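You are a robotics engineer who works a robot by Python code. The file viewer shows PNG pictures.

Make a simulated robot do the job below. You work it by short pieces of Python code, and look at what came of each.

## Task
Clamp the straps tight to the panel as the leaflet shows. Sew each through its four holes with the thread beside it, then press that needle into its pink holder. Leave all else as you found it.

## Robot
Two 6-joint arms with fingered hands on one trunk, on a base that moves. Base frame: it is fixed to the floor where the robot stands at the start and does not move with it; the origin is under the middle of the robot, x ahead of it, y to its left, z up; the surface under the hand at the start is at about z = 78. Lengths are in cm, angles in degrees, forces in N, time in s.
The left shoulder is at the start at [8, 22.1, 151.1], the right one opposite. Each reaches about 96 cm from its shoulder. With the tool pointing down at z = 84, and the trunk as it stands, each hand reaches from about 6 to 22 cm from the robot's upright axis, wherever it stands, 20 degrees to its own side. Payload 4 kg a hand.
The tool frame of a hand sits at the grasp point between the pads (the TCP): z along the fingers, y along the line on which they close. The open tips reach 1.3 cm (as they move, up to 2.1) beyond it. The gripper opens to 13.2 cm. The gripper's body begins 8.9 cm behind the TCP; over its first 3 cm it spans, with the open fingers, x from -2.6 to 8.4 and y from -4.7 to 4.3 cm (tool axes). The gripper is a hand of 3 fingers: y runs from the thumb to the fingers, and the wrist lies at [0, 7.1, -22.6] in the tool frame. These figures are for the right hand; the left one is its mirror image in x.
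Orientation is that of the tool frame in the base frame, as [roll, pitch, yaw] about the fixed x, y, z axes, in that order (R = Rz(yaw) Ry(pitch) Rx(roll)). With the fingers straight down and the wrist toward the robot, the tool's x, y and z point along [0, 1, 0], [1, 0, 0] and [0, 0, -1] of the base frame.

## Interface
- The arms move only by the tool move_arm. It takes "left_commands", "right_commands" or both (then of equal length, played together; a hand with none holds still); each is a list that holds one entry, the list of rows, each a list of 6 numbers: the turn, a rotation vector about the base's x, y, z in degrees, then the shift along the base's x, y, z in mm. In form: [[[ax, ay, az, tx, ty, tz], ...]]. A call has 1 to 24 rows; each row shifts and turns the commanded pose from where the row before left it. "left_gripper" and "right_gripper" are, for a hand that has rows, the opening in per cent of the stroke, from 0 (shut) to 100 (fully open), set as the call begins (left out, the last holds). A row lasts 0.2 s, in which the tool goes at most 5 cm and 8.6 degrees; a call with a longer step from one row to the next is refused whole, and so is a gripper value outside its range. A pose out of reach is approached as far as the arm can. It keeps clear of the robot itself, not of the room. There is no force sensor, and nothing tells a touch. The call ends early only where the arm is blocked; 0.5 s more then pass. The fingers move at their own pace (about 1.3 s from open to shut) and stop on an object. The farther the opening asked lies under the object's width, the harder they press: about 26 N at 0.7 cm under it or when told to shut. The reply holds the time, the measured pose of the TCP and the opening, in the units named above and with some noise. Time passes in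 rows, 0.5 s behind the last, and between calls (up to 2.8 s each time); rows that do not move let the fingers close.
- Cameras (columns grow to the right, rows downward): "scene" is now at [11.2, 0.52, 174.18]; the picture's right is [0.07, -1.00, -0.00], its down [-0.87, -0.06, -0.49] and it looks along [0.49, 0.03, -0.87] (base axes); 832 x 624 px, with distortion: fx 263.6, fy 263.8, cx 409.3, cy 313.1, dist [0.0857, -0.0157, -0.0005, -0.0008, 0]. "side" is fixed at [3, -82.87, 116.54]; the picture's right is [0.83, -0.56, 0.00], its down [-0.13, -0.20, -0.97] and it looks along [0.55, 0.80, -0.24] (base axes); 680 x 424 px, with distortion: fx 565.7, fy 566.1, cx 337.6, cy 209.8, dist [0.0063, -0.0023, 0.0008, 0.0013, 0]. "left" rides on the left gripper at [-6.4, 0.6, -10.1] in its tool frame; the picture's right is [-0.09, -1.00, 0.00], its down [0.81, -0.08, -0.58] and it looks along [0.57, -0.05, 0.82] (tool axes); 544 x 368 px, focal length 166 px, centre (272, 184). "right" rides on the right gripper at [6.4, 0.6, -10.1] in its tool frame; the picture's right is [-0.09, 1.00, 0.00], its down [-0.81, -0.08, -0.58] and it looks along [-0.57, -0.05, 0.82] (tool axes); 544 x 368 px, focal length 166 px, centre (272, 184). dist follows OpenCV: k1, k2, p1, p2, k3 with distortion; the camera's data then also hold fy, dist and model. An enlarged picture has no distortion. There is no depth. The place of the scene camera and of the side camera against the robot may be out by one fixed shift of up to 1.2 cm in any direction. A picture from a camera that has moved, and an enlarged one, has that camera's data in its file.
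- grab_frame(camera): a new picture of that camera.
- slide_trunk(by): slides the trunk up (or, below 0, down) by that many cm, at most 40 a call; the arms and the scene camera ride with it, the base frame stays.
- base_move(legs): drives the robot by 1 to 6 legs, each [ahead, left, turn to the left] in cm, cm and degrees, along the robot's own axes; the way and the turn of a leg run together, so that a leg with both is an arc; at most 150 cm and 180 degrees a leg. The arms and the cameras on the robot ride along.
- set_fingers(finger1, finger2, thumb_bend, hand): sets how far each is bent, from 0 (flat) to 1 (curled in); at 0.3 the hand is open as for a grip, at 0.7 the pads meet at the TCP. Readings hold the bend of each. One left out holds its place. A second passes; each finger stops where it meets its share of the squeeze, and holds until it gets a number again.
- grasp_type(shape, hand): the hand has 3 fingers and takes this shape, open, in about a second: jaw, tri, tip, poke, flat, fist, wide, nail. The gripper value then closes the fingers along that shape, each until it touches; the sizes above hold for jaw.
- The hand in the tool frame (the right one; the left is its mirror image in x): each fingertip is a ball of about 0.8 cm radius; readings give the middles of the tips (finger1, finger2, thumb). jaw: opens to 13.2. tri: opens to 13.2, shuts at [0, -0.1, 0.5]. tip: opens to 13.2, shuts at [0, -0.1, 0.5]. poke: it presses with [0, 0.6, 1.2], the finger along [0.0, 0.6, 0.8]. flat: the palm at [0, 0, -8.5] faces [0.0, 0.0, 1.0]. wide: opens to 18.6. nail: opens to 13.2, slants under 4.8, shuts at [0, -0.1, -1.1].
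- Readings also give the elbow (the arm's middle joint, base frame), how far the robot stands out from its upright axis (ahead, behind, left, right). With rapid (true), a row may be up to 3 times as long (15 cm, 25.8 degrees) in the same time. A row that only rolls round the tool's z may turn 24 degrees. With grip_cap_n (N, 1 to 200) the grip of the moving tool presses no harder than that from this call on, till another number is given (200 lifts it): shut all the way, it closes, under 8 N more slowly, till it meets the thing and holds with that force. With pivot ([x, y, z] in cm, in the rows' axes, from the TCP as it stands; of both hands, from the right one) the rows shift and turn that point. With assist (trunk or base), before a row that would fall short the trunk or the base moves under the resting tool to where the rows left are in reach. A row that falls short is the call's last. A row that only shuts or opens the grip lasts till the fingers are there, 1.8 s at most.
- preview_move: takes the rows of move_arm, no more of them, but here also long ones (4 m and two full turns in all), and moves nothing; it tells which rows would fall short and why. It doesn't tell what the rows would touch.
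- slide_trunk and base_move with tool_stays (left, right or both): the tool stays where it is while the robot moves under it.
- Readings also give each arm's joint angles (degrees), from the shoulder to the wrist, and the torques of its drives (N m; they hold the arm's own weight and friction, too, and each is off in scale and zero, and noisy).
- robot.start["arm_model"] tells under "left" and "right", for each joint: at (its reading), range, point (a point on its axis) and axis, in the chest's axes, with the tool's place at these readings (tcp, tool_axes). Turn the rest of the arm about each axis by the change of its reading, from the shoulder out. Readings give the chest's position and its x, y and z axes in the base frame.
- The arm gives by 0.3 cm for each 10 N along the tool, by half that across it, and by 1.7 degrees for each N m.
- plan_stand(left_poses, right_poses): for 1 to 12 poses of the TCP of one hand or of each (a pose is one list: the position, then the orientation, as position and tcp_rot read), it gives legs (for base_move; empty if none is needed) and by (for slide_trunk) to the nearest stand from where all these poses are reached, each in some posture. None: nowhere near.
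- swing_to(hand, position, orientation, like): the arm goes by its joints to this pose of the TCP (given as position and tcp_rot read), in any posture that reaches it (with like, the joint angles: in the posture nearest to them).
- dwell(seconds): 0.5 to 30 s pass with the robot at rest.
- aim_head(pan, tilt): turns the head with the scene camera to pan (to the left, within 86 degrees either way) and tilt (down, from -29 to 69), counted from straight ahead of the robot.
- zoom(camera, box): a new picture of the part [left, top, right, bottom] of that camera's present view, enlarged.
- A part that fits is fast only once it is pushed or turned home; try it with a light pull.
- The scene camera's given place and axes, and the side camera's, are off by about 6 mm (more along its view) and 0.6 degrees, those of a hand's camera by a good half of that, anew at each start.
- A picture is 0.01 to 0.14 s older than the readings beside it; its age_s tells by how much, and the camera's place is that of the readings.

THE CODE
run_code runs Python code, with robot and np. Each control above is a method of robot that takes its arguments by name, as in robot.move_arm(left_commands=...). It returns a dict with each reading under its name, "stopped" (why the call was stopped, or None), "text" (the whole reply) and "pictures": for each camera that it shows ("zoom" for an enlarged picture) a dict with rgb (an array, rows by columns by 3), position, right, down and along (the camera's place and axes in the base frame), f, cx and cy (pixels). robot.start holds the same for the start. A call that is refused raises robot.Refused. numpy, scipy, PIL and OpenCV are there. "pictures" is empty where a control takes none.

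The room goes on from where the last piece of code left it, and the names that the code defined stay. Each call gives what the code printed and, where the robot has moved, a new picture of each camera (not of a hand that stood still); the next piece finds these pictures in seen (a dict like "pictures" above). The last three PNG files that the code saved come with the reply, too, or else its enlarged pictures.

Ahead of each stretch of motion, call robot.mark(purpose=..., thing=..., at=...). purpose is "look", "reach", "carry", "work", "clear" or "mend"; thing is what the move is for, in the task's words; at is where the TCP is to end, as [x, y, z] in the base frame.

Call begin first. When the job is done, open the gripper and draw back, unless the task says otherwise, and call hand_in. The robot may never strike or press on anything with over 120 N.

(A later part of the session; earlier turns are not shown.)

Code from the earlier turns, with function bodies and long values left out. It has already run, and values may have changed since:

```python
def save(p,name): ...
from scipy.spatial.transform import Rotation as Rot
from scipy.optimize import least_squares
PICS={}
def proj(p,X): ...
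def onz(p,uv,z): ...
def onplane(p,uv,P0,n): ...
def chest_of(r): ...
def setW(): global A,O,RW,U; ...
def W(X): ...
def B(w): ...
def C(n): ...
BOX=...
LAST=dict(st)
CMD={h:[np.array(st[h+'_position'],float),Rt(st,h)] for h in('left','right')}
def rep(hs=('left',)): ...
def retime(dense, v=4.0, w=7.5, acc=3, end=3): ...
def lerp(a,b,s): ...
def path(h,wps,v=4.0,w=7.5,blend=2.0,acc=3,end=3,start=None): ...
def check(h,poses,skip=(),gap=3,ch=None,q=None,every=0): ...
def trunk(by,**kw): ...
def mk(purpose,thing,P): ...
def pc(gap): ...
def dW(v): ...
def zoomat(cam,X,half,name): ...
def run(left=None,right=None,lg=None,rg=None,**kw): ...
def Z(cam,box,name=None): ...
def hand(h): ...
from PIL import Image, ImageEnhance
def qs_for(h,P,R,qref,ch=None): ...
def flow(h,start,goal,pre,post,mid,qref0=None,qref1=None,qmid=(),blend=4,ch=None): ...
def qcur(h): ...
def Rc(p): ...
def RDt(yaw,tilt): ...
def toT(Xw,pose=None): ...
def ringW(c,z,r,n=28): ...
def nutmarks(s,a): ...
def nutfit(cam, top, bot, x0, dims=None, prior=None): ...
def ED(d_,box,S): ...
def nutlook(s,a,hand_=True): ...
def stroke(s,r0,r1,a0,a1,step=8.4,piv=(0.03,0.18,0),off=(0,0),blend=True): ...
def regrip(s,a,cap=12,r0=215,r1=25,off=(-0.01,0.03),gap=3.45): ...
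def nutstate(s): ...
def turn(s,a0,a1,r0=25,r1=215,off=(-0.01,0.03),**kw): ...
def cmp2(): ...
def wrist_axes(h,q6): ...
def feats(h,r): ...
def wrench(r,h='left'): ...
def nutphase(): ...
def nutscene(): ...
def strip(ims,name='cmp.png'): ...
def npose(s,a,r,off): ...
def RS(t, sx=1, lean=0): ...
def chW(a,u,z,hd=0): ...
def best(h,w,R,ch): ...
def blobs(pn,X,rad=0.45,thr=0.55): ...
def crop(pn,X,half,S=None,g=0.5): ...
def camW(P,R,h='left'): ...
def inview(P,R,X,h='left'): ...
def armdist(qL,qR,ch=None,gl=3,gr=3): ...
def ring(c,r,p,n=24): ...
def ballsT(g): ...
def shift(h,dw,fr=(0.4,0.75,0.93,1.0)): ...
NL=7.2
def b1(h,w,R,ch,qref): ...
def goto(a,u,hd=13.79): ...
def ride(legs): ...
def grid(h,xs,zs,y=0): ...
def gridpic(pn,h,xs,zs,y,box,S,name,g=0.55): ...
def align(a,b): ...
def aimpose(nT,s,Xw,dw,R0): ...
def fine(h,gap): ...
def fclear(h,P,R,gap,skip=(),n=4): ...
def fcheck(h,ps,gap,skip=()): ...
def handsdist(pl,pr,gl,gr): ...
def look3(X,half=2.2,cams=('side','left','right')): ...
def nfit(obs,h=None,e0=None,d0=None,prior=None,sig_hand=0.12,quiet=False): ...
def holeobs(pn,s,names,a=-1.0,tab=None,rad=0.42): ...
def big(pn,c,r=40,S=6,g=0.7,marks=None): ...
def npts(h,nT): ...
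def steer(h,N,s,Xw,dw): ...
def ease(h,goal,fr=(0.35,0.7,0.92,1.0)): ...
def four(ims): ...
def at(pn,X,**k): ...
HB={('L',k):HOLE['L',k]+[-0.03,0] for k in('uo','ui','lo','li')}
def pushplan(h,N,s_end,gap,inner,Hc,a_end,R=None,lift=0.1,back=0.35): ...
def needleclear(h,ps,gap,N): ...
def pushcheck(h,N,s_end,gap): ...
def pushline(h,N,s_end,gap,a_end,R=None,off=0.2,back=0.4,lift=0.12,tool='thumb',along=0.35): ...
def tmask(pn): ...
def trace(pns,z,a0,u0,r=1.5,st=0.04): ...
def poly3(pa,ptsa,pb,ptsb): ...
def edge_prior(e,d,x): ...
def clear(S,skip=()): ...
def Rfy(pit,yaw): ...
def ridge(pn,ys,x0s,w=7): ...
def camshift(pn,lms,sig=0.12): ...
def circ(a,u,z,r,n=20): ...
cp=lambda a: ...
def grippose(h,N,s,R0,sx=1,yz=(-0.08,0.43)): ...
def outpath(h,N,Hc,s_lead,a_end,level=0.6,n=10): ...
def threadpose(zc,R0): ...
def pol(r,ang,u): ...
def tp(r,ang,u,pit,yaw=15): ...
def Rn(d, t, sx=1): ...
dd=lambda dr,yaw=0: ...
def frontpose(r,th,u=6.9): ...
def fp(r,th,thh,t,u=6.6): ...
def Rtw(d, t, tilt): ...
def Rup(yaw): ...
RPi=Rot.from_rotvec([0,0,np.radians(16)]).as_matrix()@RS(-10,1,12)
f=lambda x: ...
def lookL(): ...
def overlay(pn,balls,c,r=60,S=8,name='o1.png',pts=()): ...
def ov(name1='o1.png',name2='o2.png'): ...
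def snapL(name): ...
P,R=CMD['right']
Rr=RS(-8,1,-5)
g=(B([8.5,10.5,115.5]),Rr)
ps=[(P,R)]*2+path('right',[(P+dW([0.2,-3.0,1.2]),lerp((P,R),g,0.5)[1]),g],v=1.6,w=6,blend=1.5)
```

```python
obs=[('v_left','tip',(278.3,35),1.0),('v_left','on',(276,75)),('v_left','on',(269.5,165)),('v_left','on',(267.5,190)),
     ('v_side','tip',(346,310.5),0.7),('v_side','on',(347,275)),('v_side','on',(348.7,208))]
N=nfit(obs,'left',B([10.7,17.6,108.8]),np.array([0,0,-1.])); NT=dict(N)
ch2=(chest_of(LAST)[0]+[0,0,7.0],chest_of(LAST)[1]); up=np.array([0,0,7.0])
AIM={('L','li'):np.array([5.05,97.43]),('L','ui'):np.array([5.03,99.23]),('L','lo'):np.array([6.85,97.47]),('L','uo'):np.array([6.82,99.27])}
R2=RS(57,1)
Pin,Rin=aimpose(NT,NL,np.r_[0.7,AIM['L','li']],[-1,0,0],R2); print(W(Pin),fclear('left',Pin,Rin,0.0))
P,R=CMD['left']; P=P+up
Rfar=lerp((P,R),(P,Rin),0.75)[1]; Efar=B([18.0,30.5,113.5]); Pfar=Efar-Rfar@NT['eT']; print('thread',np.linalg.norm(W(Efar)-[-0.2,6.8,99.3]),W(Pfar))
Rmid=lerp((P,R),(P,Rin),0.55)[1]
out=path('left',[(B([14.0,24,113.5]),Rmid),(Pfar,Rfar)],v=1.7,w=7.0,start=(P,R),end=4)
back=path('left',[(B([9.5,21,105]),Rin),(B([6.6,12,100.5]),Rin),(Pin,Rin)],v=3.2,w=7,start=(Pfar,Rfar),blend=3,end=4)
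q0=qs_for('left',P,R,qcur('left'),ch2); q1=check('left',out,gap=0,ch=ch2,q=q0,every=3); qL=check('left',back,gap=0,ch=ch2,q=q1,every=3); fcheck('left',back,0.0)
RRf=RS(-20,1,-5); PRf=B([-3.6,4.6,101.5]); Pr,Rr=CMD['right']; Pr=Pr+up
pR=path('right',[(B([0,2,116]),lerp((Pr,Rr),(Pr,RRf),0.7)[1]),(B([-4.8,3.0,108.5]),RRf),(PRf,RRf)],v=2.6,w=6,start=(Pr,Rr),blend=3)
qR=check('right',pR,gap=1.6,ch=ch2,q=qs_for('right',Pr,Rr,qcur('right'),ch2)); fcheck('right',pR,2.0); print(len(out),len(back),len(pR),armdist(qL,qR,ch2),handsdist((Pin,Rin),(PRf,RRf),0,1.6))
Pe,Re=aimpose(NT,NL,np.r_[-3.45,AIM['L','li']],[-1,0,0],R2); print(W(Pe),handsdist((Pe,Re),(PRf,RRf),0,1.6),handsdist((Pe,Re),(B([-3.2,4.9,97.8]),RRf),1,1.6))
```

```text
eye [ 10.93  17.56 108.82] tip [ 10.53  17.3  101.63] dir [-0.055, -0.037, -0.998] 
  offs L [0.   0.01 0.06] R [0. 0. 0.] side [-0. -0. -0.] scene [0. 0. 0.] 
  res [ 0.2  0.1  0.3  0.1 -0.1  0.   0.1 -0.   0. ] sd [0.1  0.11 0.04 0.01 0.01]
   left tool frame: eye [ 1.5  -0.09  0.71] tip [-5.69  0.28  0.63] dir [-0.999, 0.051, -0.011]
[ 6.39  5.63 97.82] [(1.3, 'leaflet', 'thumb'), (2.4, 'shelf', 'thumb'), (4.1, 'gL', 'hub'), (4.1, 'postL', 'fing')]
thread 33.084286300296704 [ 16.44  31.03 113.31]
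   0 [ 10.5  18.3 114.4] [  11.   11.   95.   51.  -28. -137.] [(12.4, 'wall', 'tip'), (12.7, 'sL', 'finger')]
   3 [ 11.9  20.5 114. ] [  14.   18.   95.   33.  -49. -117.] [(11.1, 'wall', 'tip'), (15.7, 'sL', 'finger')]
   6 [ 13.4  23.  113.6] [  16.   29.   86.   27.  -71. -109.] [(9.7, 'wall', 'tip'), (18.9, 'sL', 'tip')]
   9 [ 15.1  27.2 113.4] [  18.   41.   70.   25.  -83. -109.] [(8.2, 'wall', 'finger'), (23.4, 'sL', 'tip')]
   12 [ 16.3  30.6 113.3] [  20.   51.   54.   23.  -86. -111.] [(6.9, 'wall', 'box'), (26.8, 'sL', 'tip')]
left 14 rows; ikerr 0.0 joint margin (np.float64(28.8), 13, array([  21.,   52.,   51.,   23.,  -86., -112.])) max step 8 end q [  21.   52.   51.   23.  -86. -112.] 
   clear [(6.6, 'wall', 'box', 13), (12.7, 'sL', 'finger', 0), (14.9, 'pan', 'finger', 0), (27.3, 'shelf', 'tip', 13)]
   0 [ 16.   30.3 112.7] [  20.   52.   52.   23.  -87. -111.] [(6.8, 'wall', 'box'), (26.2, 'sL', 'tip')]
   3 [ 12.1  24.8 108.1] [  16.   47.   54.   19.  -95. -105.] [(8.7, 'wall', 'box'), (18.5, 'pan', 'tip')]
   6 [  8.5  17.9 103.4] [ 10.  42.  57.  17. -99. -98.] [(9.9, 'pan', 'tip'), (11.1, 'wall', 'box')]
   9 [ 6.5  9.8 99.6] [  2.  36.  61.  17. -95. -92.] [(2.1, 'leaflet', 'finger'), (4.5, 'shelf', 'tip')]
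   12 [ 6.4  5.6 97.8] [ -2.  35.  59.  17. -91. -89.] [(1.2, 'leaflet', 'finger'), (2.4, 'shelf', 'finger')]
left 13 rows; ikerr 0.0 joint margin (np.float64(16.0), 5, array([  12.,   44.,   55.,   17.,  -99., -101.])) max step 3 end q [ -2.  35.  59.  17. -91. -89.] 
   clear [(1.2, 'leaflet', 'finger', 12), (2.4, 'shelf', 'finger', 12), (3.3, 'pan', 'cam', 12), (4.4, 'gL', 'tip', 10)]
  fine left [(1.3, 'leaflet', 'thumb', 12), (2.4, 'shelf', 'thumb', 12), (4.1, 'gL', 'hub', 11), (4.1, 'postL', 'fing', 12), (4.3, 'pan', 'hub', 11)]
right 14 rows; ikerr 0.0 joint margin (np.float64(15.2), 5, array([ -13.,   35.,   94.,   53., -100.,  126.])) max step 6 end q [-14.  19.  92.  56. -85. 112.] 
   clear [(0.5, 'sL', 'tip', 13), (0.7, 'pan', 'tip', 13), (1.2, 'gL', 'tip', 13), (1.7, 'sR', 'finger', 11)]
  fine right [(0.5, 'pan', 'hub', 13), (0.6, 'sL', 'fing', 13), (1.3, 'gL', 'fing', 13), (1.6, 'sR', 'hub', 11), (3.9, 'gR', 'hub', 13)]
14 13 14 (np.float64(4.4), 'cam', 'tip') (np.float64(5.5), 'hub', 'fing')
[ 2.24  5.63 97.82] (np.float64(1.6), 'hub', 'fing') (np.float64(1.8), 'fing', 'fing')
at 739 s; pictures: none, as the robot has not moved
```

```python
mk('work','left thread',Pfar)
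trunk(7.0); print(W(CMD['left'][0])-W(P),W(CMD['right'][0])-W(Pr))
run(left=out,right=pR,rg=pc(1.6)); rep(('left','right')); print(LAST['left_fingertips'])
snapL('s2'); a=np.asarray(PICS['s1']['rgb']);b=np.asarray(PICS['s2']['rgb']); Image.fromarray(np.hstack([a,b])).save('o1.png')
look3([-7,8,86],11,('side',))
```

```text
[0. 0. 0.] [0. 0. 0.]
left t 744.8 W [ 16.42  30.97 113.15] meas-cmd [-0.02 -0.06 -0.16] [-0.3  0.1  0.1] gap 0.0 q [  21.   51.   53.   23.  -87. -111.]
right t 744.8 W [ -3.53   4.67 101.38] meas-cmd [ 0.07  0.07 -0.12] [-0.3 -0.1  0.3] gap 1.55 q [-14.  19.  92.  56. -86. 112.]
[[-1.2, 0.66, 0.57], [1.22, 0.48, 0.47], [0.0, -0.51, 0.36]]
at 746 s; pictures: scene, right, left, side, s2.png, o1.png, v_side.png
```

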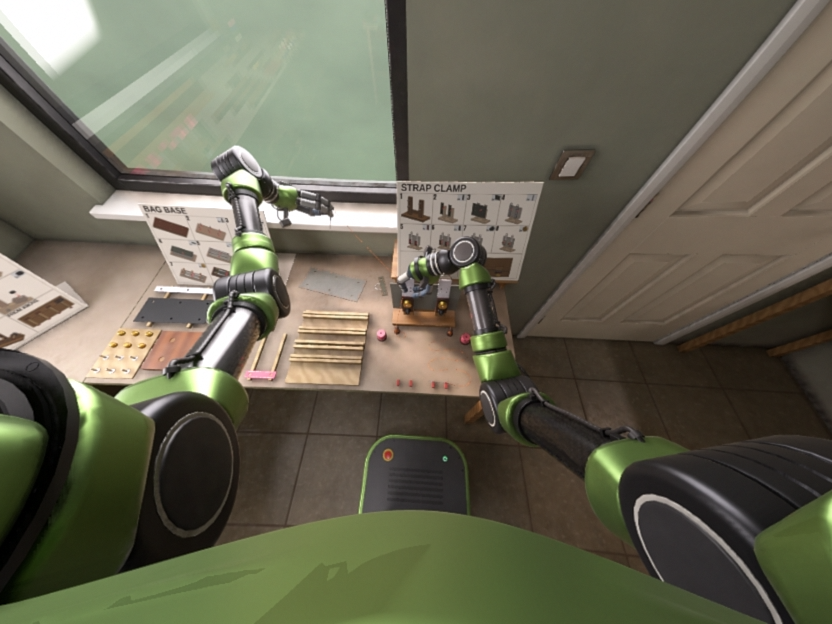

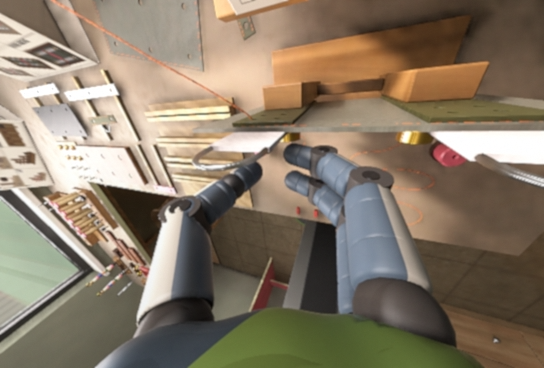

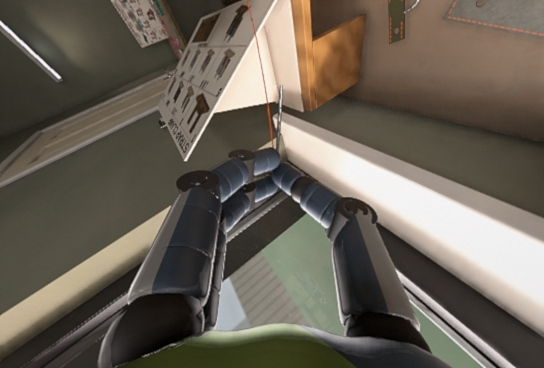

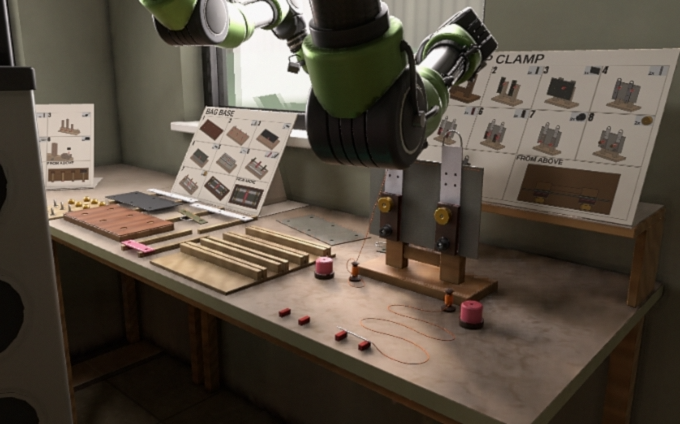

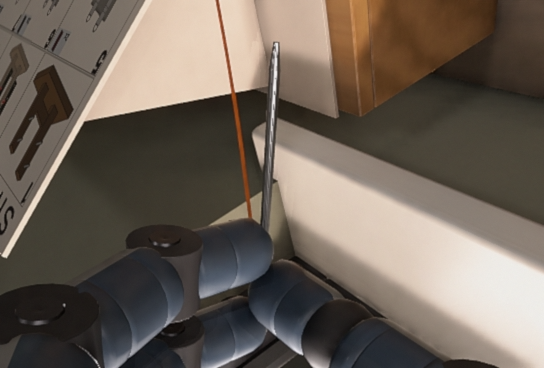

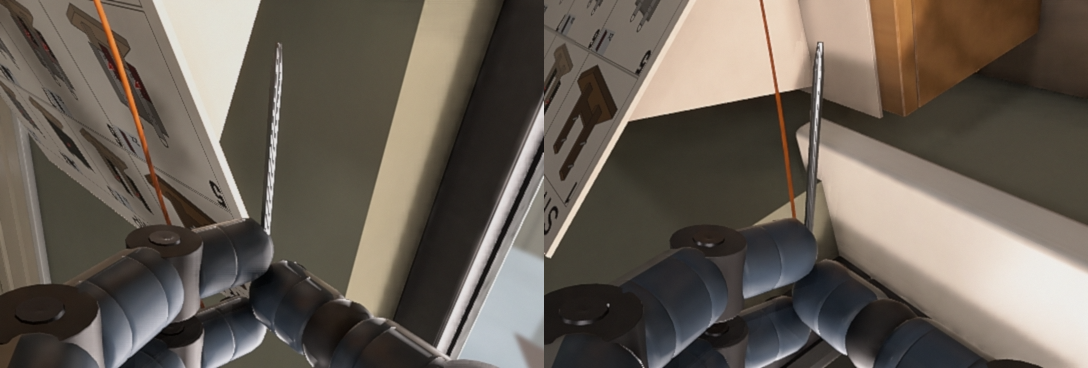

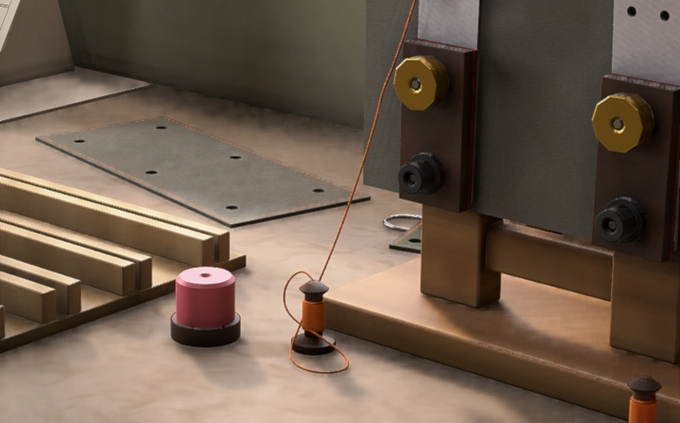

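```python
mk('carry','left needle',Pin)
run(left=back); rep(('left','right')); print(LAST['left_fingertips'])
look3([2.5,5.2,97.5],3.8,('left','right'))
e_,d_=npts('left',NT); print([(pn,proj(C(pn),e_+s*d_).round(1)) for pn in('v_left','v_right') for s in (3,NL)])
```

```text
left t 749.3 W [ 6.54  5.55 97.73] meas-cmd [ 0.15 -0.07 -0.09] [-0.3 -0.1 -0.2] gap 0.0 q [ -2.  34.  60.  17. -91. -89.]
right t 749.3 W [ -3.61   4.69 101.49] meas-cmd [-0.01  0.09 -0.01] [-0.3 -0.1  0.3] gap 1.55 q [-14.  19.  92.  56. -86. 112.]
[[-1.21, 0.49, 0.55], [1.24, 0.43, 0.5], [-0.04, -0.49, 0.34]]
[('v_left', array([265. , 290.1])), ('v_left', array([278.9,  91.8])), ('v_right', array([277.3,  21. ])), ('v_right', array([288.2, 270.6]))]
at 750 s; pictures: scene, left, side, v_left.png, v_right.png
```

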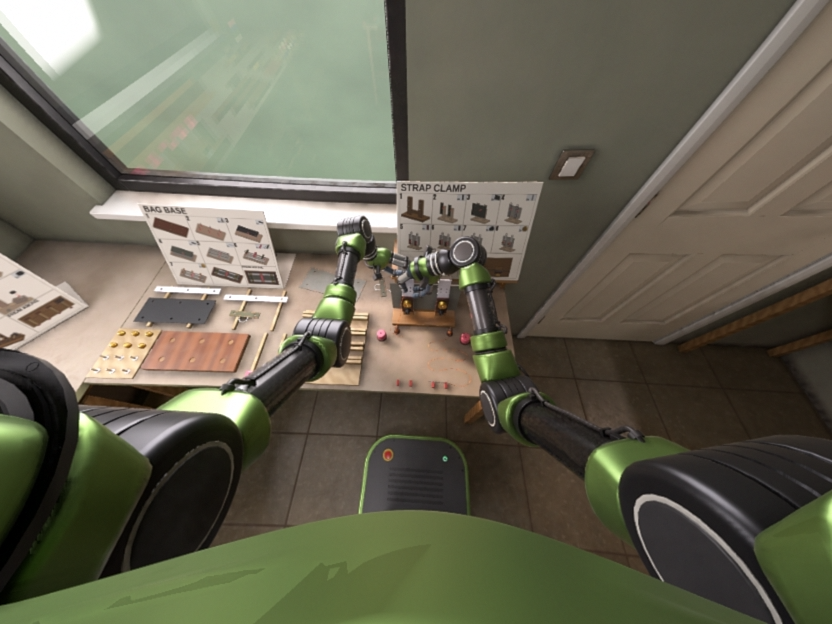

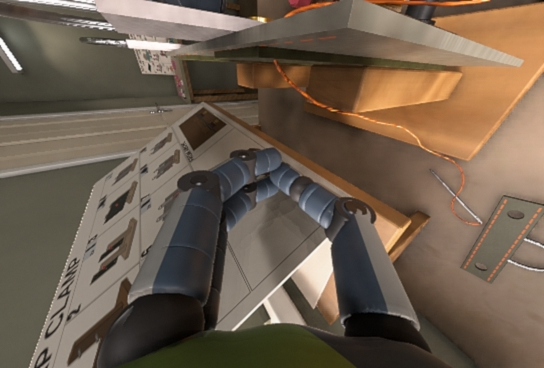

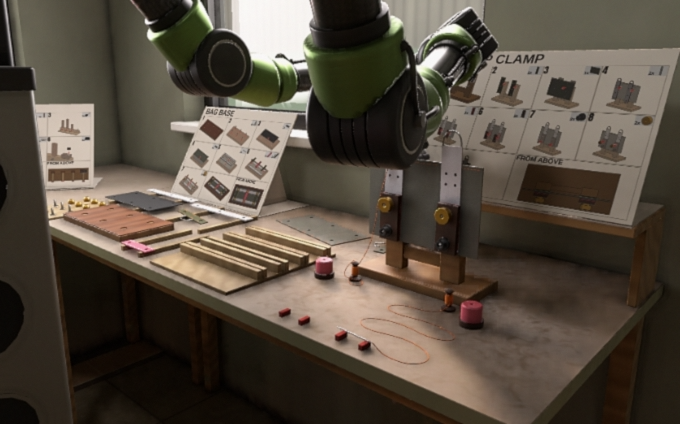

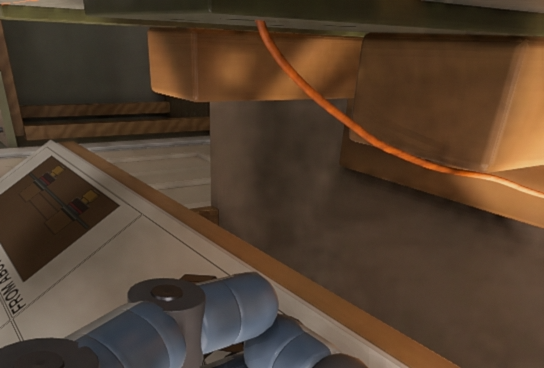

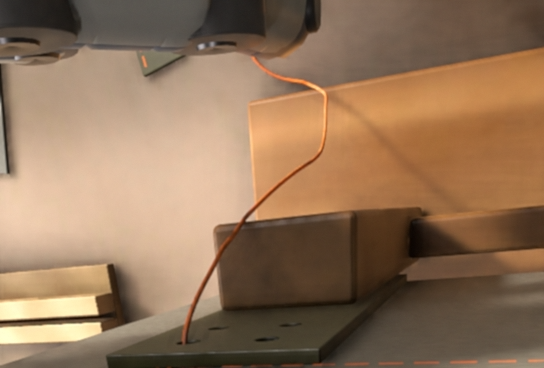

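```python
Z('left',[360,100,544,240],'v_left'); look3([6,12,80],9,('scene',)); Z('right',[210,0,350,110],'v_right')
c=C('v_left'); print(PICS['v_left']['box'])
```

```text
[360, 100, 544, 240]
at 754 s; pictures: v_left.png, v_scene.png, v_right.png
```

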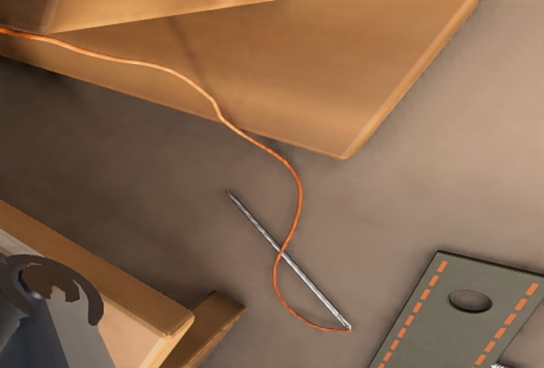

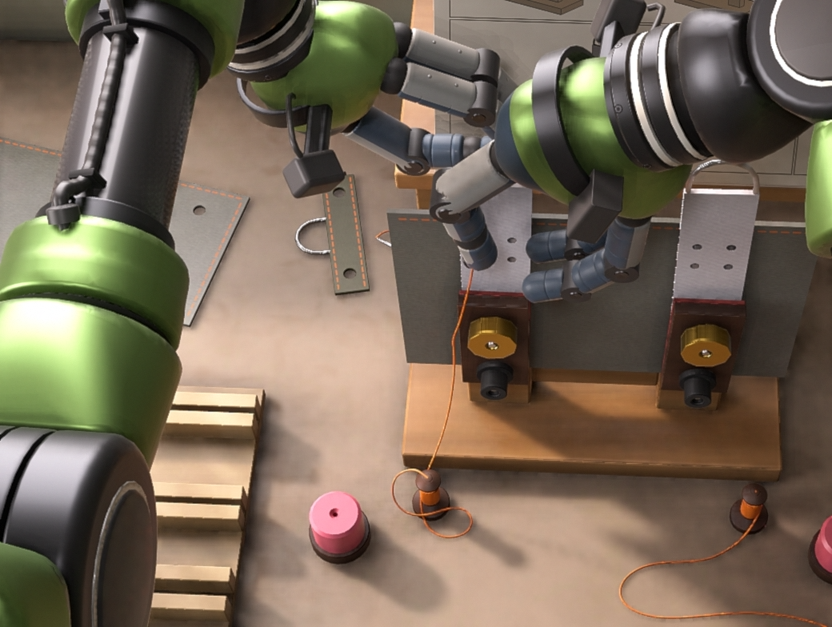

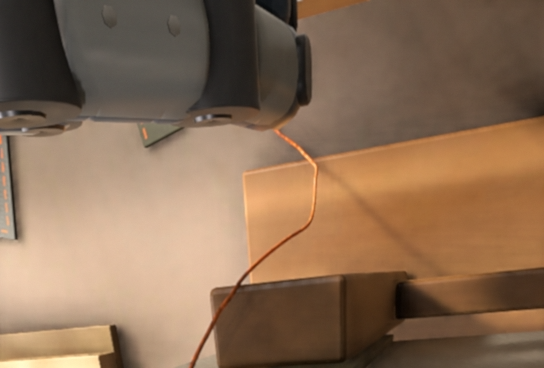

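```python
c=C('v_left'); z0=78.18
for nm,p,z in (('tip',(228,191),z0),('eye',(351,329),z0),('strapcorner',(439,251),78.3),('strapcorner2',(372,366),78.3),('base corner',(345,156),79.6),('leg foot',(244,308),78.05),('leg foot2',(215,291),78.05),('cross',(281,256),78.35),('loop',(280,300),78.1),('t2',(300,190),78.1)):
    print(nm,W(onz(c,p,z)))
print({k:BOX[k] for k in('standbase','shelf','pan','postL')})
pa=ridge('v_right',[340,310,285,260,240,220,195,170,150,135],[203,220,238,262,288,311,316,316,300,281],6)
PICS['v_l3']=Z('left',[300,90,484,230],'v_l3')
save(PICS['v_l3'],'v_l3.png')
```

```text
tip [ 9.97  9.42 78.18]
eye [13.4  15.6  78.18]
strapcorner [ 9.1  15.62 78.3 ]
strapcorner2 [14.38 16.81 78.3 ]
base corner [ 6.62 12.01 79.6 ]
leg foot [15.01 12.56 78.05]
leg foot2 [14.95 11.28 78.05]
cross [11.69 12.38 78.35]
loop [13.74 13.34 78.1 ]
t2 [ 8.83 11.46 78.1 ]
{'standbase': ((-4.5, 6.8), (-12.3, 12.3), (78, 79.6)), 'shelf': ((7.2, 25), (-33, 10.6), (91.5, 93)), 'pan': ((-0.8, -0.4), (-10.1, 10.1), (85.8, 100.95)), 'postL': ((-0.2, 2), (4, 8), (78, 94.4))}
at 757 s; pictures: v_l3.png
```

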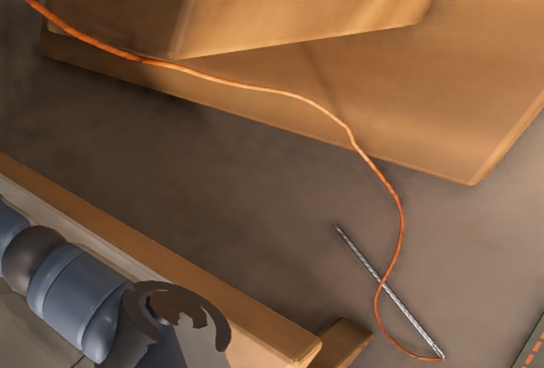

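```python
pb=[(30,0),(60,22),(100,45),(140,59),(180,68),(220,81),(260,88),(295,94),(325,110),(348,128),(357,148),(380,175),(398,205)]
pa=ridge('v_right',[340,310,290,275,260,245,232,220,205,190,172,155],[203,220,234,247,262,282,301,311,315,316,316,305],6)
TH=poly3('v_right',pa,'v_l3',pb)
```

```text
(203.4444005627535, 340) [ 0.8   6.88 97.64] 0.08
(219.48486194430416, 310) [ 1.38  6.85 96.52] 0.0
(234.12570213186393, 290) [ 1.78  6.82 95.47] 0.0
(244.3303917922077, 275) [ 2.12  6.94 94.27] 0.0
(260.04668410658405, 260) [ 2.5   7.05 92.49] 0.0
(278.2461211866906, 245) [ 2.91  6.96 90.87] 0.0
(297.1613183627348, 232) [ 3.31  6.81 89.08] 0.0
(310.3930740754279, 220) [ 3.82  7.05 86.32] 0.0
(314.02264648152635, 205) [ 4.51  7.52 83.83] 0.0
(315.3817923692126, 190) [ 5.19  7.87 82.15] 0.0
(316.6973563088074, 172) [ 6.    8.18 80.61] 0.01
(305.63849919240744, 155) [ 6.75  8.81 80.08] 0.0
at 757 s; pictures: none, as the robot has not moved
```

```python
BOX['shelfleg']=((14.8,25),(11.0,12.7),(78,92)); BOX['strapS']=((9,17),(15.6,21),(78,78.6)); BOX['sill']=((21.5,30),(10,200),(98,102.5))
ch=chest_of(LAST)
f3=lambda z:np.array([np.interp(z,TH[::-1,2],TH[::-1,0]),np.interp(z,TH[::-1,2],TH[::-1,1]),z])
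for zc in (83.0,84.5):
  d=dW(f3(zc-1.2)-f3(zc+1.2)); d/=np.linalg.norm(d); print(zc,f3(zc),RW.T@d)
  for t in (70,85,100):
    for tilt in (0,20,35):
      for tw in (0,8):
        R=Rtw(d,t,tilt)@Rot.from_euler('y',tw,degrees=True).as_matrix(); P=B(f3(zc))-R@[0,-0.1,0.4]
        c=fclear('left',P,R,1.8,n=2)
        if c[0][0]<0.3: continue
        out=[]
        for dz in (-15,-22,-30):
            b=b1('left',W(P),R,(ch[0]+[0,0,dz],ch[1]),[6,51,20,44,-105,-81]); out.append(b and (b[0],b[1][2],b[1][4]))
        print('  ',t,tilt,tw,(RW.T@R[:,2]).round(2),out,c)
```

```text
83.0 [ 4.84  7.7  83.  ] [ 0.37  0.19 -0.91]
84.5 [ 4.32  7.4  84.5 ] [ 0.29  0.18 -0.94]
at 757 s; pictures: none, as the robot has not moved
```

```python
for zc in (83.0,84.5):
  d=dW(f3(zc-1.2)-f3(zc+1.2)); d/=np.linalg.norm(d)
  for t in (70,85,100):
    for tilt in (-10,15,35):
        R=Rtw(d,t,tilt); P=B(f3(zc))-R@[0,-0.1,0.4]
        print(zc,t,tilt,(RW.T@R[:,2]).round(2),(RW.T@R[:,1]).round(2),fclear('left',P,R,1.8,n=4))
```

```text
83.0 70 -10 [ 0.15 -0.98 -0.14] [0.97 0.11 0.22] [(-0.3, 'postL', 'thumb'), (1.0, 'table', 'box'), (1.4, 'rack', 'palm'), (1.8, 'standbase', 'fing')]
83.0 70 15 [ 0.15 -0.98 -0.14] [0.79 0.03 0.61] [(-0.0, 'standbase', 'thumb'), (0.1, 'postL', 'thumb'), (0.8, 'rack', 'palm'), (1.6, 'table', 'thumb')]
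83.0 70 35 [ 0.15 -0.98 -0.14] [ 0.54 -0.04  0.84] [(-1.1, 'standbase', 'thumb'), (0.5, 'table', 'thumb'), (0.7, 'postL', 'thumb'), (0.7, 'rack', 'palm')]
83.0 85 -10 [ 0.38 -0.92 -0.04] [0.9  0.36 0.25] [(-0.8, 'postL', 'thumb'), (-0.5, 'rack', 'wrist'), (-0.2, 'table', 'box'), (1.2, 'standbase', 'thumb')]
83.0 85 15 [ 0.38 -0.92 -0.04] [0.72 0.27 0.63] [(-0.6, 'standbase', 'thumb'), (-0.4, 'postL', 'thumb'), (-0.0, 'rack', 'wrist'), (0.8, 'table', 'box')]
83.0 85 35 [ 0.38 -0.92 -0.04] [0.48 0.17 0.86] [(-1.2, 'standbase', 'thumb'), (-0.1, 'table', 'thumb'), (0.1, 'rack', 'palm'), (0.3, 'postL', 'thumb')]
83.0 100 -10 [ 0.59 -0.81  0.07] [0.77 0.58 0.24] [(-3.6, 'rack', 'wrist'), (-1.0, 'table', 'box'), (-0.9, 'postL', 'thumb'), (0.7, 'standbase', 'thumb')]
83.0 100 15 [ 0.59 -0.81  0.07] [0.6  0.49 0.63] [(-1.7, 'rack', 'wrist'), (-1.1, 'standbase', 'thumb'), (-0.9, 'postL', 'thumb'), (-0.6, 'table', 'box')]
83.0 100 35 [ 0.59 -0.81  0.07] [0.38 0.35 0.86] [(-1.4, 'rack', 'wrist'), (-1.2, 'standbase', 'thumb'), (-0.6, 'table', 'thumb'), (-0.4, 'postL', 'thumb')]
84.5 70 -10 [ 0.23 -0.97 -0.12] [0.96 0.22 0.15] [(-0.9, 'postL', 'thumb'), (0.5, 'pan', 'thumb'), (1.0, 'rack', 'box'), (1.1, 'gL', 'thumb')]
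84.5 70 15 [ 0.23 -0.97 -0.12] [0.82 0.13 0.55] [(-0.6, 'postL', 'thumb'), (1.6, 'standbase', 'thumb'), (1.9, 'rack', 'palm'), (2.1, 'shelf', 'hub')]
84.5 70 35 [ 0.23 -0.97 -0.12] [0.6  0.05 0.8 ] [(-0.2, 'postL', 'thumb'), (0.4, 'leaflet', 'hub'), (0.5, 'standbase', 'thumb'), (1.5, 'rack', 'palm')]
84.5 85 -10 [ 0.47 -0.88 -0.03] [0.87 0.45 0.17] [(-0.9, 'postL', 'thumb'), (-0.3, 'rack', 'wrist'), (0.9, 'pan', 'thumb'), (1.0, 'gL', 'thumb')]
84.5 85 15 [ 0.47 -0.88 -0.03] [0.73 0.37 0.57] [(-0.9, 'postL', 'thumb'), (-0.3, 'rack', 'box'), (1.1, 'standbase', 'thumb'), (2.0, 'table', 'box')]
84.5 85 35 [ 0.47 -0.88 -0.03] [0.52 0.25 0.82] [(-0.7, 'postL', 'thumb'), (-0.0, 'standbase', 'thumb'), (1.2, 'rack', 'box'), (1.6, 'table', 'thumb')]
84.5 100 -10 [ 0.67 -0.74  0.06] [0.73 0.67 0.17] [(-2.4, 'rack', 'wrist'), (-0.9, 'postL', 'thumb'), (0.0, 'table', 'box'), (0.3, 'holdL', 'palm')]
84.5 100 15 [ 0.67 -0.74  0.06] [0.59 0.57 0.57] [(-0.9, 'postL', 'thumb'), (0.1, 'holdL', 'palm'), (0.2, 'rack', 'wrist'), (0.8, 'standbase', 'thumb')]
84.5 100 35 [ 0.67 -0.74  0.06] [0.4  0.42 0.81] [(-0.9, 'postL', 'thumb'), (-0.4, 'standbase', 'thumb'), (0.2, 'rack', 'box'), (0.3, 'holdL', 'palm')]
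at 757 s; pictures: none, as the robot has not moved
```

```python
for zc in (83.0,83.8):
  d=dW(f3(zc-1.2)-f3(zc+1.2)); d/=np.linalg.norm(d)
  for t in (48,55,62):
    for tilt in (0,10,20):
        R=Rtw(d,t,tilt); P=B(f3(zc))-R@[0,-0.1,0.4]; c=fclear('left',P,R,1.8,n=3)
        if c[0][0]<0.15: continue
        out=[]
        for da,du,dz in ((0,0,-25),(0,0,-35),(10,0,-22),(5,20,-25)):
            b=b1('left',W(P),R,(ch[0]+dW([da,du,dz]),ch[1]),[6,51,20,44,-105,-81]); out.append(b and (b[0],b[1][2],b[1][4]))
        print(zc,t,tilt,(RW.T@R[:,2]).round(2),out,c)
```

```text
83.0 48 0 [-0.21 -0.94 -0.28] [None, None, None, None] [(0.4, 'postL', 'thumb'), (2.0, 'standbase', 'thumb'), (2.2, 'strapS', 'box')]
83.0 48 10 [-0.21 -0.94 -0.28] [None, None, None, None] [(0.6, 'postL', 'thumb'), (1.6, 'standbase', 'thumb'), (2.0, 'sill', 'wrist')]
83.0 48 20 [-0.21 -0.94 -0.28] [None, None, None, None] [(0.7, 'postL', 'thumb'), (1.1, 'standbase', 'thumb'), (1.9, 'sill', 'wrist')]
83.0 55 0 [-0.1  -0.97 -0.24] [None, None, None, None] [(0.2, 'postL', 'thumb'), (1.8, 'standbase', 'thumb'), (2.0, 'strapS', 'box')]
83.0 55 10 [-0.1  -0.97 -0.24] [None, None, None, None] [(0.4, 'postL', 'thumb'), (1.1, 'standbase', 'thumb'), (2.2, 'strapS', 'box')]
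83.0 55 20 [-0.1  -0.97 -0.24] [None, None, None, (0, 50, -115)] [(0.6, 'postL', 'thumb'), (0.6, 'standbase', 'thumb'), (1.9, 'table', 'thumb')]
83.0 62 10 [ 0.02 -0.98 -0.19] [None, None, None, (2, 55, -113)] [(0.3, 'postL', 'thumb'), (0.7, 'standbase', 'thumb'), (2.1, 'rack', 'palm')]
83.8 48 20 [-0.16 -0.96 -0.25] [None, None, None, None] [(0.3, 'postL', 'thumb'), (1.6, 'standbase', 'thumb'), (1.7, 'shelf', 'hub')]
at 757 s; pictures: none, as the robot has not moved
```

```python
res=[]
for zc in (81.8,82.5,83.3,84.2,85.5):
  X=f3(zc); d=dW(f3(zc-0.8)-f3(zc+0.8)); d/=np.linalg.norm(d)
  for side in (1,-1):
   for t in (25,35,45):
    for yaw in (-10,5,20,35):
      for lean in (-12,0):
        R=Rot.from_rotvec([0,0,np.radians(yaw)]).as_matrix()@RS(t,1,lean); P=B(X)-R@[0.6*side,-0.05,0.45]
        c=min(fclear('left',P,R,1.8,n=1)[0],fclear('left',P,R,0,n=1)[0]); dT=R.T@d; dot=dT@[0.75*side,0.66,0]
        if c[0]>0.3 and abs(dot)<0.45: res.append((c[0],zc,side,t,yaw,lean,round(dot,2),dT.round(2),c,P,R))
res.sort(key=lambda r:-r[0]); print(len(res))
for r in res[:22]:
    out=[]
    for dz in (0,-10):
        b=b1('left',W(r[-2]),r[-1],(ch[0]+[0,0,dz],ch[1]),[0,40,50,10,-100,-80]); out.append(b and (b[0],b[1][2],b[1][4]))
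    print(r[1:9],out)
```

```text
0
at 757 s; pictures: none, as the robot has not moved
```

```python
for zc,side in ((82.0,1),(82.0,-1),(83.3,-1),(84.5,-1)):
  X=f3(zc); d=dW(f3(zc-0.8)-f3(zc+0.8)); d/=np.linalg.norm(d)
  for t in (25,38,50):
    for yaw in (-20,0,20):
        R=Rot.from_rotvec([0,0,np.radians(yaw)]).as_matrix()@RS(t,1,0); P=B(X)-R@[0.6*side,-0.05,0.45]; dT=R.T@d
        print(zc,side,t,yaw,round(dT@[0.75*side,0.66,0],2),fclear('left',P,R,1.2,n=3))
```

```text
82.0 1 25 -20 -0.18 [(-4.3, 'leaflet', 'box'), (-1.3, 'shelf', 'palm'), (-0.4, 'postL', 'hub')]
82.0 1 25 0 -0.04 [(-3.1, 'leaflet', 'box'), (-0.3, 'shelf', 'palm'), (0.2, 'sL', 'wrist')]
82.0 1 25 20 0.08 [(-1.5, 'leaflet', 'box'), (-0.9, 'sL', 'wrist'), (-0.5, 'pan', 'cam')]
82.0 1 38 -20 -0.27 [(-5.6, 'leaflet', 'box'), (-0.6, 'shelf', 'fing'), (-0.2, 'postL', 'hub')]
82.0 1 38 0 -0.14 [(-3.8, 'leaflet', 'box'), (0.3, 'postL', 'hub'), (0.4, 'shelf', 'fing')]
82.0 1 38 20 -0.03 [(-1.5, 'leaflet', 'box'), (0.2, 'postL', 'fing'), (0.6, 'standbase', 'thumb')]
82.0 1 50 -20 -0.33 [(-6.9, 'leaflet', 'box'), (-0.0, 'postL', 'hub'), (0.4, 'standbase', 'thumb')]
82.0 1 50 0 -0.21 [(-1.5, 'leaflet', 'palm'), (0.3, 'postL', 'hub'), (0.4, 'standbase', 'thumb')]
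82.0 1 50 20 -0.11 [(0.1, 'postL', 'hub'), (0.4, 'leaflet', 'fing'), (0.4, 'standbase', 'thumb')]
82.0 -1 25 -20 -0.69 [(-5.3, 'leaflet', 'box'), (-2.3, 'shelf', 'palm'), (0.7, 'postL', 'hub')]
82.0 -1 25 0 -0.67 [(-4.2, 'leaflet', 'box'), (-1.4, 'shelf', 'palm'), (0.6, 'pan', 'cam')]
82.0 -1 25 20 -0.61 [(-2.5, 'leaflet', 'box'), (-0.8, 'pan', 'cam'), (-0.4, 'shelf', 'fing')]
82.0 -1 38 -20 -0.78 [(-6.6, 'leaflet', 'box'), (-0.8, 'shelf', 'fing'), (0.6, 'standbase', 'thumb')]
82.0 -1 38 0 -0.77 [(-4.8, 'leaflet', 'box'), (-0.4, 'shelf', 'fing'), (0.6, 'standbase', 'thumb')]
82.0 -1 38 20 -0.72 [(-1.5, 'leaflet', 'fing'), (0.4, 'shelf', 'fing'), (0.6, 'standbase', 'thumb')]
82.0 -1 50 -20 -0.84 [(-7.9, 'leaflet', 'box'), (0.4, 'standbase', 'thumb'), (0.7, 'shelf', 'fing')]
82.0 -1 50 0 -0.84 [(-2.5, 'leaflet', 'palm'), (0.4, 'standbase', 'thumb'), (1.0, 'shelf', 'fing')]
82.0 -1 50 20 -0.8 [(-0.5, 'leaflet', 'fing'), (0.4, 'standbase', 'thumb'), (1.3, 'postL', 'hub')]
83.3 -1 25 -20 -0.63 [(-4.2, 'leaflet', 'box'), (-1.3, 'shelf', 'palm'), (0.1, 'postL', 'hub')]
83.3 -1 25 0 -0.63 [(-3.0, 'leaflet', 'box'), (-0.4, 'shelf', 'fing'), (0.5, 'pan', 'cam')]
83.3 -1 25 20 -0.59 [(-1.8, 'leaflet', 'fing'), (-1.0, 'pan', 'cam'), (-0.4, 'sL', 'wrist')]
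83.3 -1 38 -20 -0.73 [(-5.5, 'leaflet', 'box'), (-1.1, 'shelf', 'fing'), (0.3, 'postL', 'hub')]
83.3 -1 38 0 -0.73 [(-3.7, 'leaflet', 'box'), (-0.4, 'shelf', 'fing'), (1.0, 'postL', 'hub')]
83.3 -1 38 20 -0.7 [(-1.8, 'leaflet', 'hub'), (0.3, 'shelf', 'fing'), (0.8, 'postL', 'fing')]
83.3 -1 50 -20 -0.79 [(-6.8, 'leaflet', 'box'), (-0.5, 'shelf', 'fing'), (0.6, 'postL', 'hub')]
83.3 -1 50 0 -0.81 [(-1.8, 'leaflet', 'hub'), (0.0, 'shelf', 'fing'), (1.0, 'postL', 'hub')]
83.3 -1 50 20 -0.78 [(-1.6, 'leaflet', 'hub'), (0.7, 'postL', 'hub'), (0.9, 'shelf', 'fing')]
84.5 -1 25 -20 -0.57 [(-3.2, 'leaflet', 'box'), (-0.3, 'postL', 'hub'), (-0.3, 'shelf', 'palm')]
84.5 -1 25 0 -0.58 [(-2.1, 'leaflet', 'box'), (0.0, 'shelf', 'fing'), (0.4, 'pan', 'cam')]
84.5 -1 25 20 -0.55 [(-1.9, 'leaflet', 'hub'), (-0.6, 'pan', 'cam'), (-0.6, 'sL', 'wrist')]
84.5 -1 38 -20 -0.67 [(-4.5, 'leaflet', 'box'), (-0.7, 'shelf', 'fing'), (-0.1, 'postL', 'hub')]
84.5 -1 38 0 -0.68 [(-2.8, 'leaflet', 'box'), (-0.0, 'shelf', 'hub'), (0.6, 'postL', 'hub')]
84.5 -1 38 20 -0.66 [(-1.5, 'leaflet', 'hub'), (-0.1, 'shelf', 'hub'), (0.3, 'postL', 'fing')]
84.5 -1 50 -20 -0.73 [(-5.9, 'leaflet', 'box'), (-1.1, 'shelf', 'fing'), (0.2, 'postL', 'hub')]
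84.5 -1 50 0 -0.76 [(-1.4, 'leaflet', 'hub'), (-0.0, 'shelf', 'hub'), (0.6, 'postL', 'hub')]
84.5 -1 50 20 -0.75 [(-1.0, 'leaflet', 'hub'), (0.2, 'postL', 'hub'), (0.3, 'shelf', 'hub')]
at 757 s; pictures: none, as the robot has not moved
```

```python
ch=chest_of(LAST); up=np.array([0,0,8.0]); ch2=(ch[0]-up,ch[1])
RLw=Rfy(6,42); PLw=B([-0.6,18.6,89.8])
print(best('left',W(PLw),RLw,ch2),best('left',W(PLw+RLw[:,2]*6.5),RLw,ch2),fclear('left',PLw+RLw[:,2]*6.5,RLw,2.2))
P,R=CMD['left']
dL=flow('left',(P,R),(PLw+up,RLw),-R[:,2]*5.0+dW([-1.2,0,0]),dW([0.3,0.3,0.6]),[B([3.5,17,101])],qref1=[14,10,80,90,-95,5])
pL=retime(dL,3.5,8.3); qL=check('left',pL,gap=2.2,every=3); fcheck('left',pL,2.2)
zc=96.1; Xp=f3(zc); PPi=B(Xp)-RPi@[-0.62,-0.05,0.5]; Pst=PPi+dW([0.6,0,2.0]); print(Xp,fclear('right',PPi,RPi,1.8))
Pr,Rr=CMD['right']; pR=path('right',[(B([-4.6,2.5,109]),Rr),(B([-1,2.0,111.5]),lerp((Pr,Rr),(Pr,RPi),0.4)[1]),(B([3.0,5.0,110]),lerp((Pr,Rr),(Pr,RPi),0.9)[1]),(Pst+up,RPi)],v=2.6,w=6,blend=2.5)
qR=check('right',pR,gap=1.8); fcheck('right',pR,1.8); n=max(len(pL),len(pR))
print(len(pL),len(pR),min(handsdist(pL[min(i,len(pL)-1)],pR[min(i,len(pR)-1)],2.0,1.8) for i in range(n)),armdist(qL,qR))
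dn=[(Pst+up*f,RPi) for f in np.linspace(1,0,9)]; fcheck('right',dn,1.8); fcheck('left',[(PLw+up*f,RLw) for f in np.linspace(1,0,9)],2.2)
```

```text
[(12, [22, 11, 69, 83, -103, -7])] [(19, [15, 17, 59, 84, -96, -10]), (2, [15, 17, 59, -96, 96, 170])] [(-1.0, 'leaflet', 'fing'), (2.1, 'pan', 'thumb'), (3.8, 'postL', 'thumb'), (3.8, 'rack', 'box')]
   0 [ 6.1  6.5 98.4] [ -1.  35.  61.  17. -93. -89.] [(1.6, 'leaflet', 'tip'), (2.4, 'shelf', 'tip')]
   3 [  4.9  10.9 101. ] [   5.   31.   68.   24. -100.  -84.] [(3.7, 'pan', 'tip'), (3.9, 'gL', 'tip')]
   6 [  4.3  13.1 101.5] [  11.   27.   70.   36. -103.  -68.] [(4.2, 'pan', 'tip'), (5.1, 'leaflet', 'tip')]
   9 [  3.8  15.4 101.2] [  15.   23.   69.   49. -104.  -51.] [(4.8, 'pan', 'tip'), (5.0, 'leaflet', 'tip')]
   12 [  2.6  17.3 100.5] [  19.   19.   70.   62. -105.  -34.] [(5.4, 'pan', 'tip'), (7.5, 'gL', 'tip')]
   15 [ 0.8 18.5 99.3] [  21.   14.   70.   75. -104.  -16.] [(5.9, 'pan', 'tip'), (8.1, 'gL', 'tip')]
   18 [-0.6 18.6 97.8] [  22.   11.   69.   83. -103.   -7.] [(6.0, 'pan', 'tip'), (8.1, 'gL', 'tip')]
left 19 rows; ikerr 0.0 joint margin (np.float64(10.3), 12, array([  19.,   19.,   70.,   62., -105.,  -34.])) max step 6 end q [  22.   11.   69.   83. -103.   -7.] 
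   clear [(1.6, 'leaflet', 'tip', 0), (2.4, 'shelf', 'tip', 0), (3.5, 'gL', 'tip', 2), (3.5, 'pan', 'tip', 2)]
  fine left [(1.5, 'leaflet', 'thumb', 0), (2.7, 'shelf', 'thumb', 0), (3.3, 'sL', 'hub', 2), (3.5, 'gL', 'fing', 2), (3.5, 'pan', 'fing', 2)]
[ 1.54  6.84 96.1 ] [(0.5, 'postL', 'fing'), (0.6, 'sL', 'box'), (0.8, 'gL', 'fing'), (1.0, 'pan', 'fing')]
right 11 rows; ikerr 0.0 joint margin (np.float64(8.3), 7, array([ -14.,   46.,   64.,   55., -107.,  113.])) max step 13 end q [ -17.   53.   45.   52. -103.  104.] 
   clear [(0.7, 'sL', 'tip', 0), (0.9, 'pan', 'tip', 0), (1.5, 'sR', 'finger', 1), (1.6, 'gL', 'tip', 0)]
  fine right [(0.7, 'sL', 'fing', 0), (0.8, 'pan', 'hub', 0), (1.5, 'sR', 'hub', 1), (1.6, 'gL', 'fing', 0), (4.4, 'gR', 'fing', 0)]
19 11 (np.float64(5.5), 'hub', 'fing') (np.float64(10.3), 'tip', 'tip')
  fine right [(1.4, 'gL', 'fing', 6), (1.6, 'pan', 'fing', 5), (1.7, 'leaflet', 'cam', 8), (1.8, 'sL', 'fing', 0), (2.5, 'postL', 'fing', 8)]
  fine left [(4.5, 'rack', 'box', 8), (5.9, 'pan', 'thumb', 0), (7.2, 'table', 'box', 8), (7.7, 'holdL', 'thumb', 8), (7.9, 'redL', 'thumb', 4)]
at 757 s; pictures: none, as the robot has not moved
```

```python
mk('mend','left thread',PPi)
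run(left=pL,right=pR,lg=pc(2.2),rg=pc(1.8))
trunk(-8.0); rep(('left','right'))
look3([1.4,6.8,96.8],3.4,('right',))
```

```text
left t 763.3 W [-0.63 18.54 89.62] meas-cmd [-0.03 -0.06 -0.18] [-0.2  0.2  0.1] gap 2.12 q [  22.   10.   70.   83. -103.   -7.]
right t 763.3 W [ 2.81  7.01 98.29] meas-cmd [-0.04  0.08 -0.16] [0.1 0.1 0.1] gap 1.71 q [ -17.   52.   47.   52. -104.  105.]
at 764 s; pictures: scene, right, left, side, v_right.png
```

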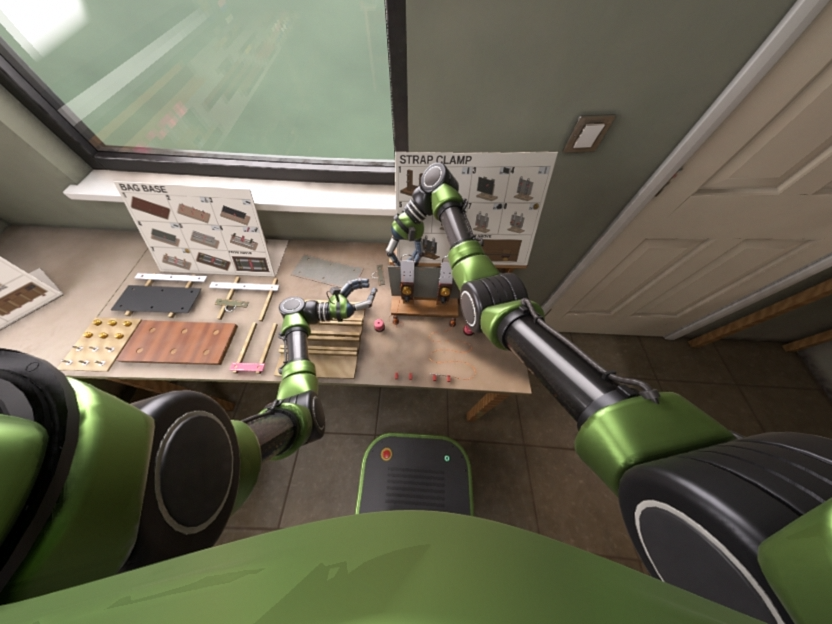

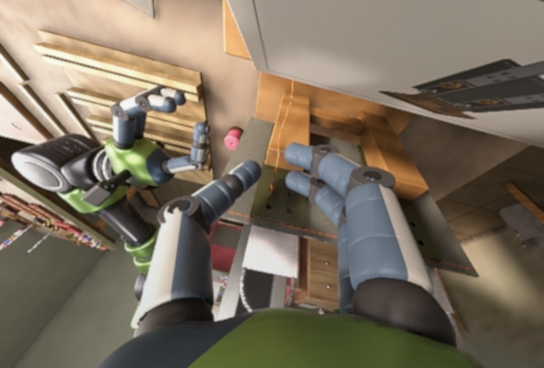

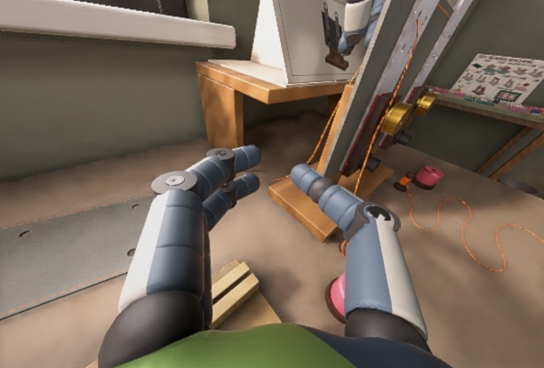

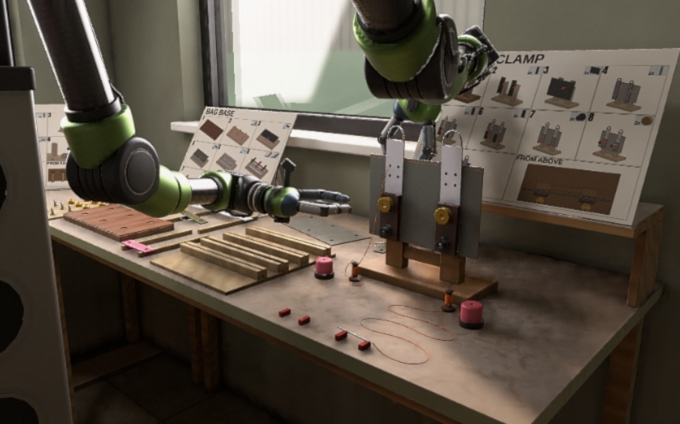

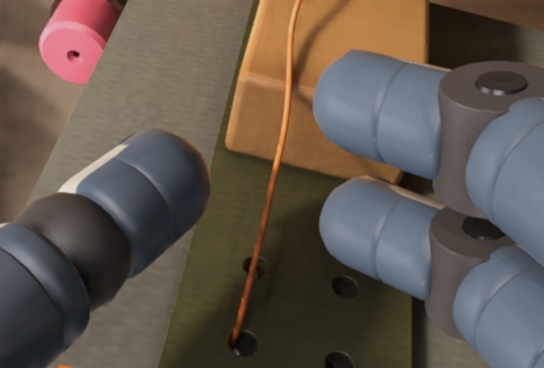

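```python
c=C('v_right'); lms=[(np.r_[-0.2,HB['L','uo']],(244,343)),(np.r_[-0.2,HB['L','li']],(344,286)),(np.r_[-0.2,HB['L','lo']],(256,268)),(np.r_[2.0,8,94.4],(238,72))]
f=lambda x:np.r_[np.concatenate([proj(c,B(w)-x)-uv for w,uv in lms]),x/0.12]; r=least_squares(f,np.zeros(3)); off=r.x; print('off',RW.T@off,r.fun.round(1))
pa=ridge('v_right',[260,220,190,160,130],[258,267,273,279,284],7); c2=dict(c); c2['position']=c['position']+off
n=dW([1.05,0,0.42]); n/=np.linalg.norm(n); T_=np.array([W(onplane(c2,p,B([1.5,6.8,96.1]),n)) for p in pa]); print(T_.round(2))
zc=96.15; Xp=np.array([np.interp(zc,T_[::-1,2],T_[::-1,0]),np.interp(zc,T_[::-1,2],T_[::-1,1]),zc])
dc=CMD['right'][0]-(hand('right')[0]+off); Ptrue=B(Xp)-RPi@[-0.65,-0.05,0.5]; PPi=Ptrue+dc; print(Xp,fclear('right',Ptrue,RPi,0.0))
mk('mend','left thread',PPi)
run(right=ease('right',(PPi,RPi)))
run(right=[(PPi,RPi)],rg=0,grip_cap_n=12); print(LAST['right_fingertips'])
Rh=Rot.from_rotvec([0,0,np.radians(14)]).as_matrix()@RS(-20,1,4); g=(B([3.9,14.0,103.3]),Rh)
ps=path('right',[(PPi+dW([1.0,0.3,1.3]),RPi),(B([3.8,10,101.5]),lerp((PPi,RPi),g,0.5)[1]),g],v=1.3,w=4,blend=1); check('right',ps,gap=0); fcheck('right',ps,0.0); print(handsdist(tuple(CMD['left']),g,2.2,0),handsdist((PLw+RLw[:,2]*6.5,RLw),g,2.2,0))
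run(right=ps); rep(('right',)); print(LAST['right_fingertips'])
look3([6,13,90],13,('left','scene'))
```

```text
off [0.09 0.06 0.01] [-1.8 -0.4 -0.2  1.5  0.3 -0.6  1.8 -0.5  0.6  0.7  0.1]
[[ 0.71  6.91 98.07]
 [ 1.02  6.83 97.3 ]
 [ 1.25  6.86 96.72]
 [ 1.5   6.81 96.11]
 [ 1.74  6.82 95.49]]
[ 1.48  6.82 96.15] [(0.5, 'gL', 'fing'), (0.6, 'sL', 'box'), (0.7, 'pan', 'fing'), (0.7, 'postL', 'fing')]
[[1.21, 0.47, 0.62], [-1.18, 0.39, 0.74], [0.03, -0.5, 0.55]]
right 11 rows; ikerr 0.0 joint margin (np.float64(13.1), 0, array([ -17.,   52.,   44.,   52., -102.,  103.])) max step 3 end q [-20.  52.  51.  60. -95. 107.] 
   clear [(0.4, 'leaflet', 'cam', 1), (0.7, 'gL', 'tip', 0), (0.9, 'pan', 'tip', 0), (3.2, 'sL', 'tip', 7)]
  fine right [(0.7, 'gL', 'fing', 0), (0.9, 'pan', 'fing', 0), (0.9, 'sL', 'box', 0), (1.0, 'postL', 'fing', 0), (1.2, 'leaflet', 'cam', 1)]
(np.float64(11.6), 'fing', 'thumb') (np.float64(9.4), 'cam', 'thumb')
right t 769.4 W [  3.94  14.08 103.26] meas-cmd [ 0.04  0.08 -0.04] [-0.1  0.   0. ] gap 0.01 q [-20.  51.  53.  60. -95. 108.]
[[1.21, 0.25, 0.45], [-1.2, 0.2, 0.65], [0.0, -0.29, 0.4]]
at 770 s; pictures: scene, right, side, v_left.png, v_scene.png
```

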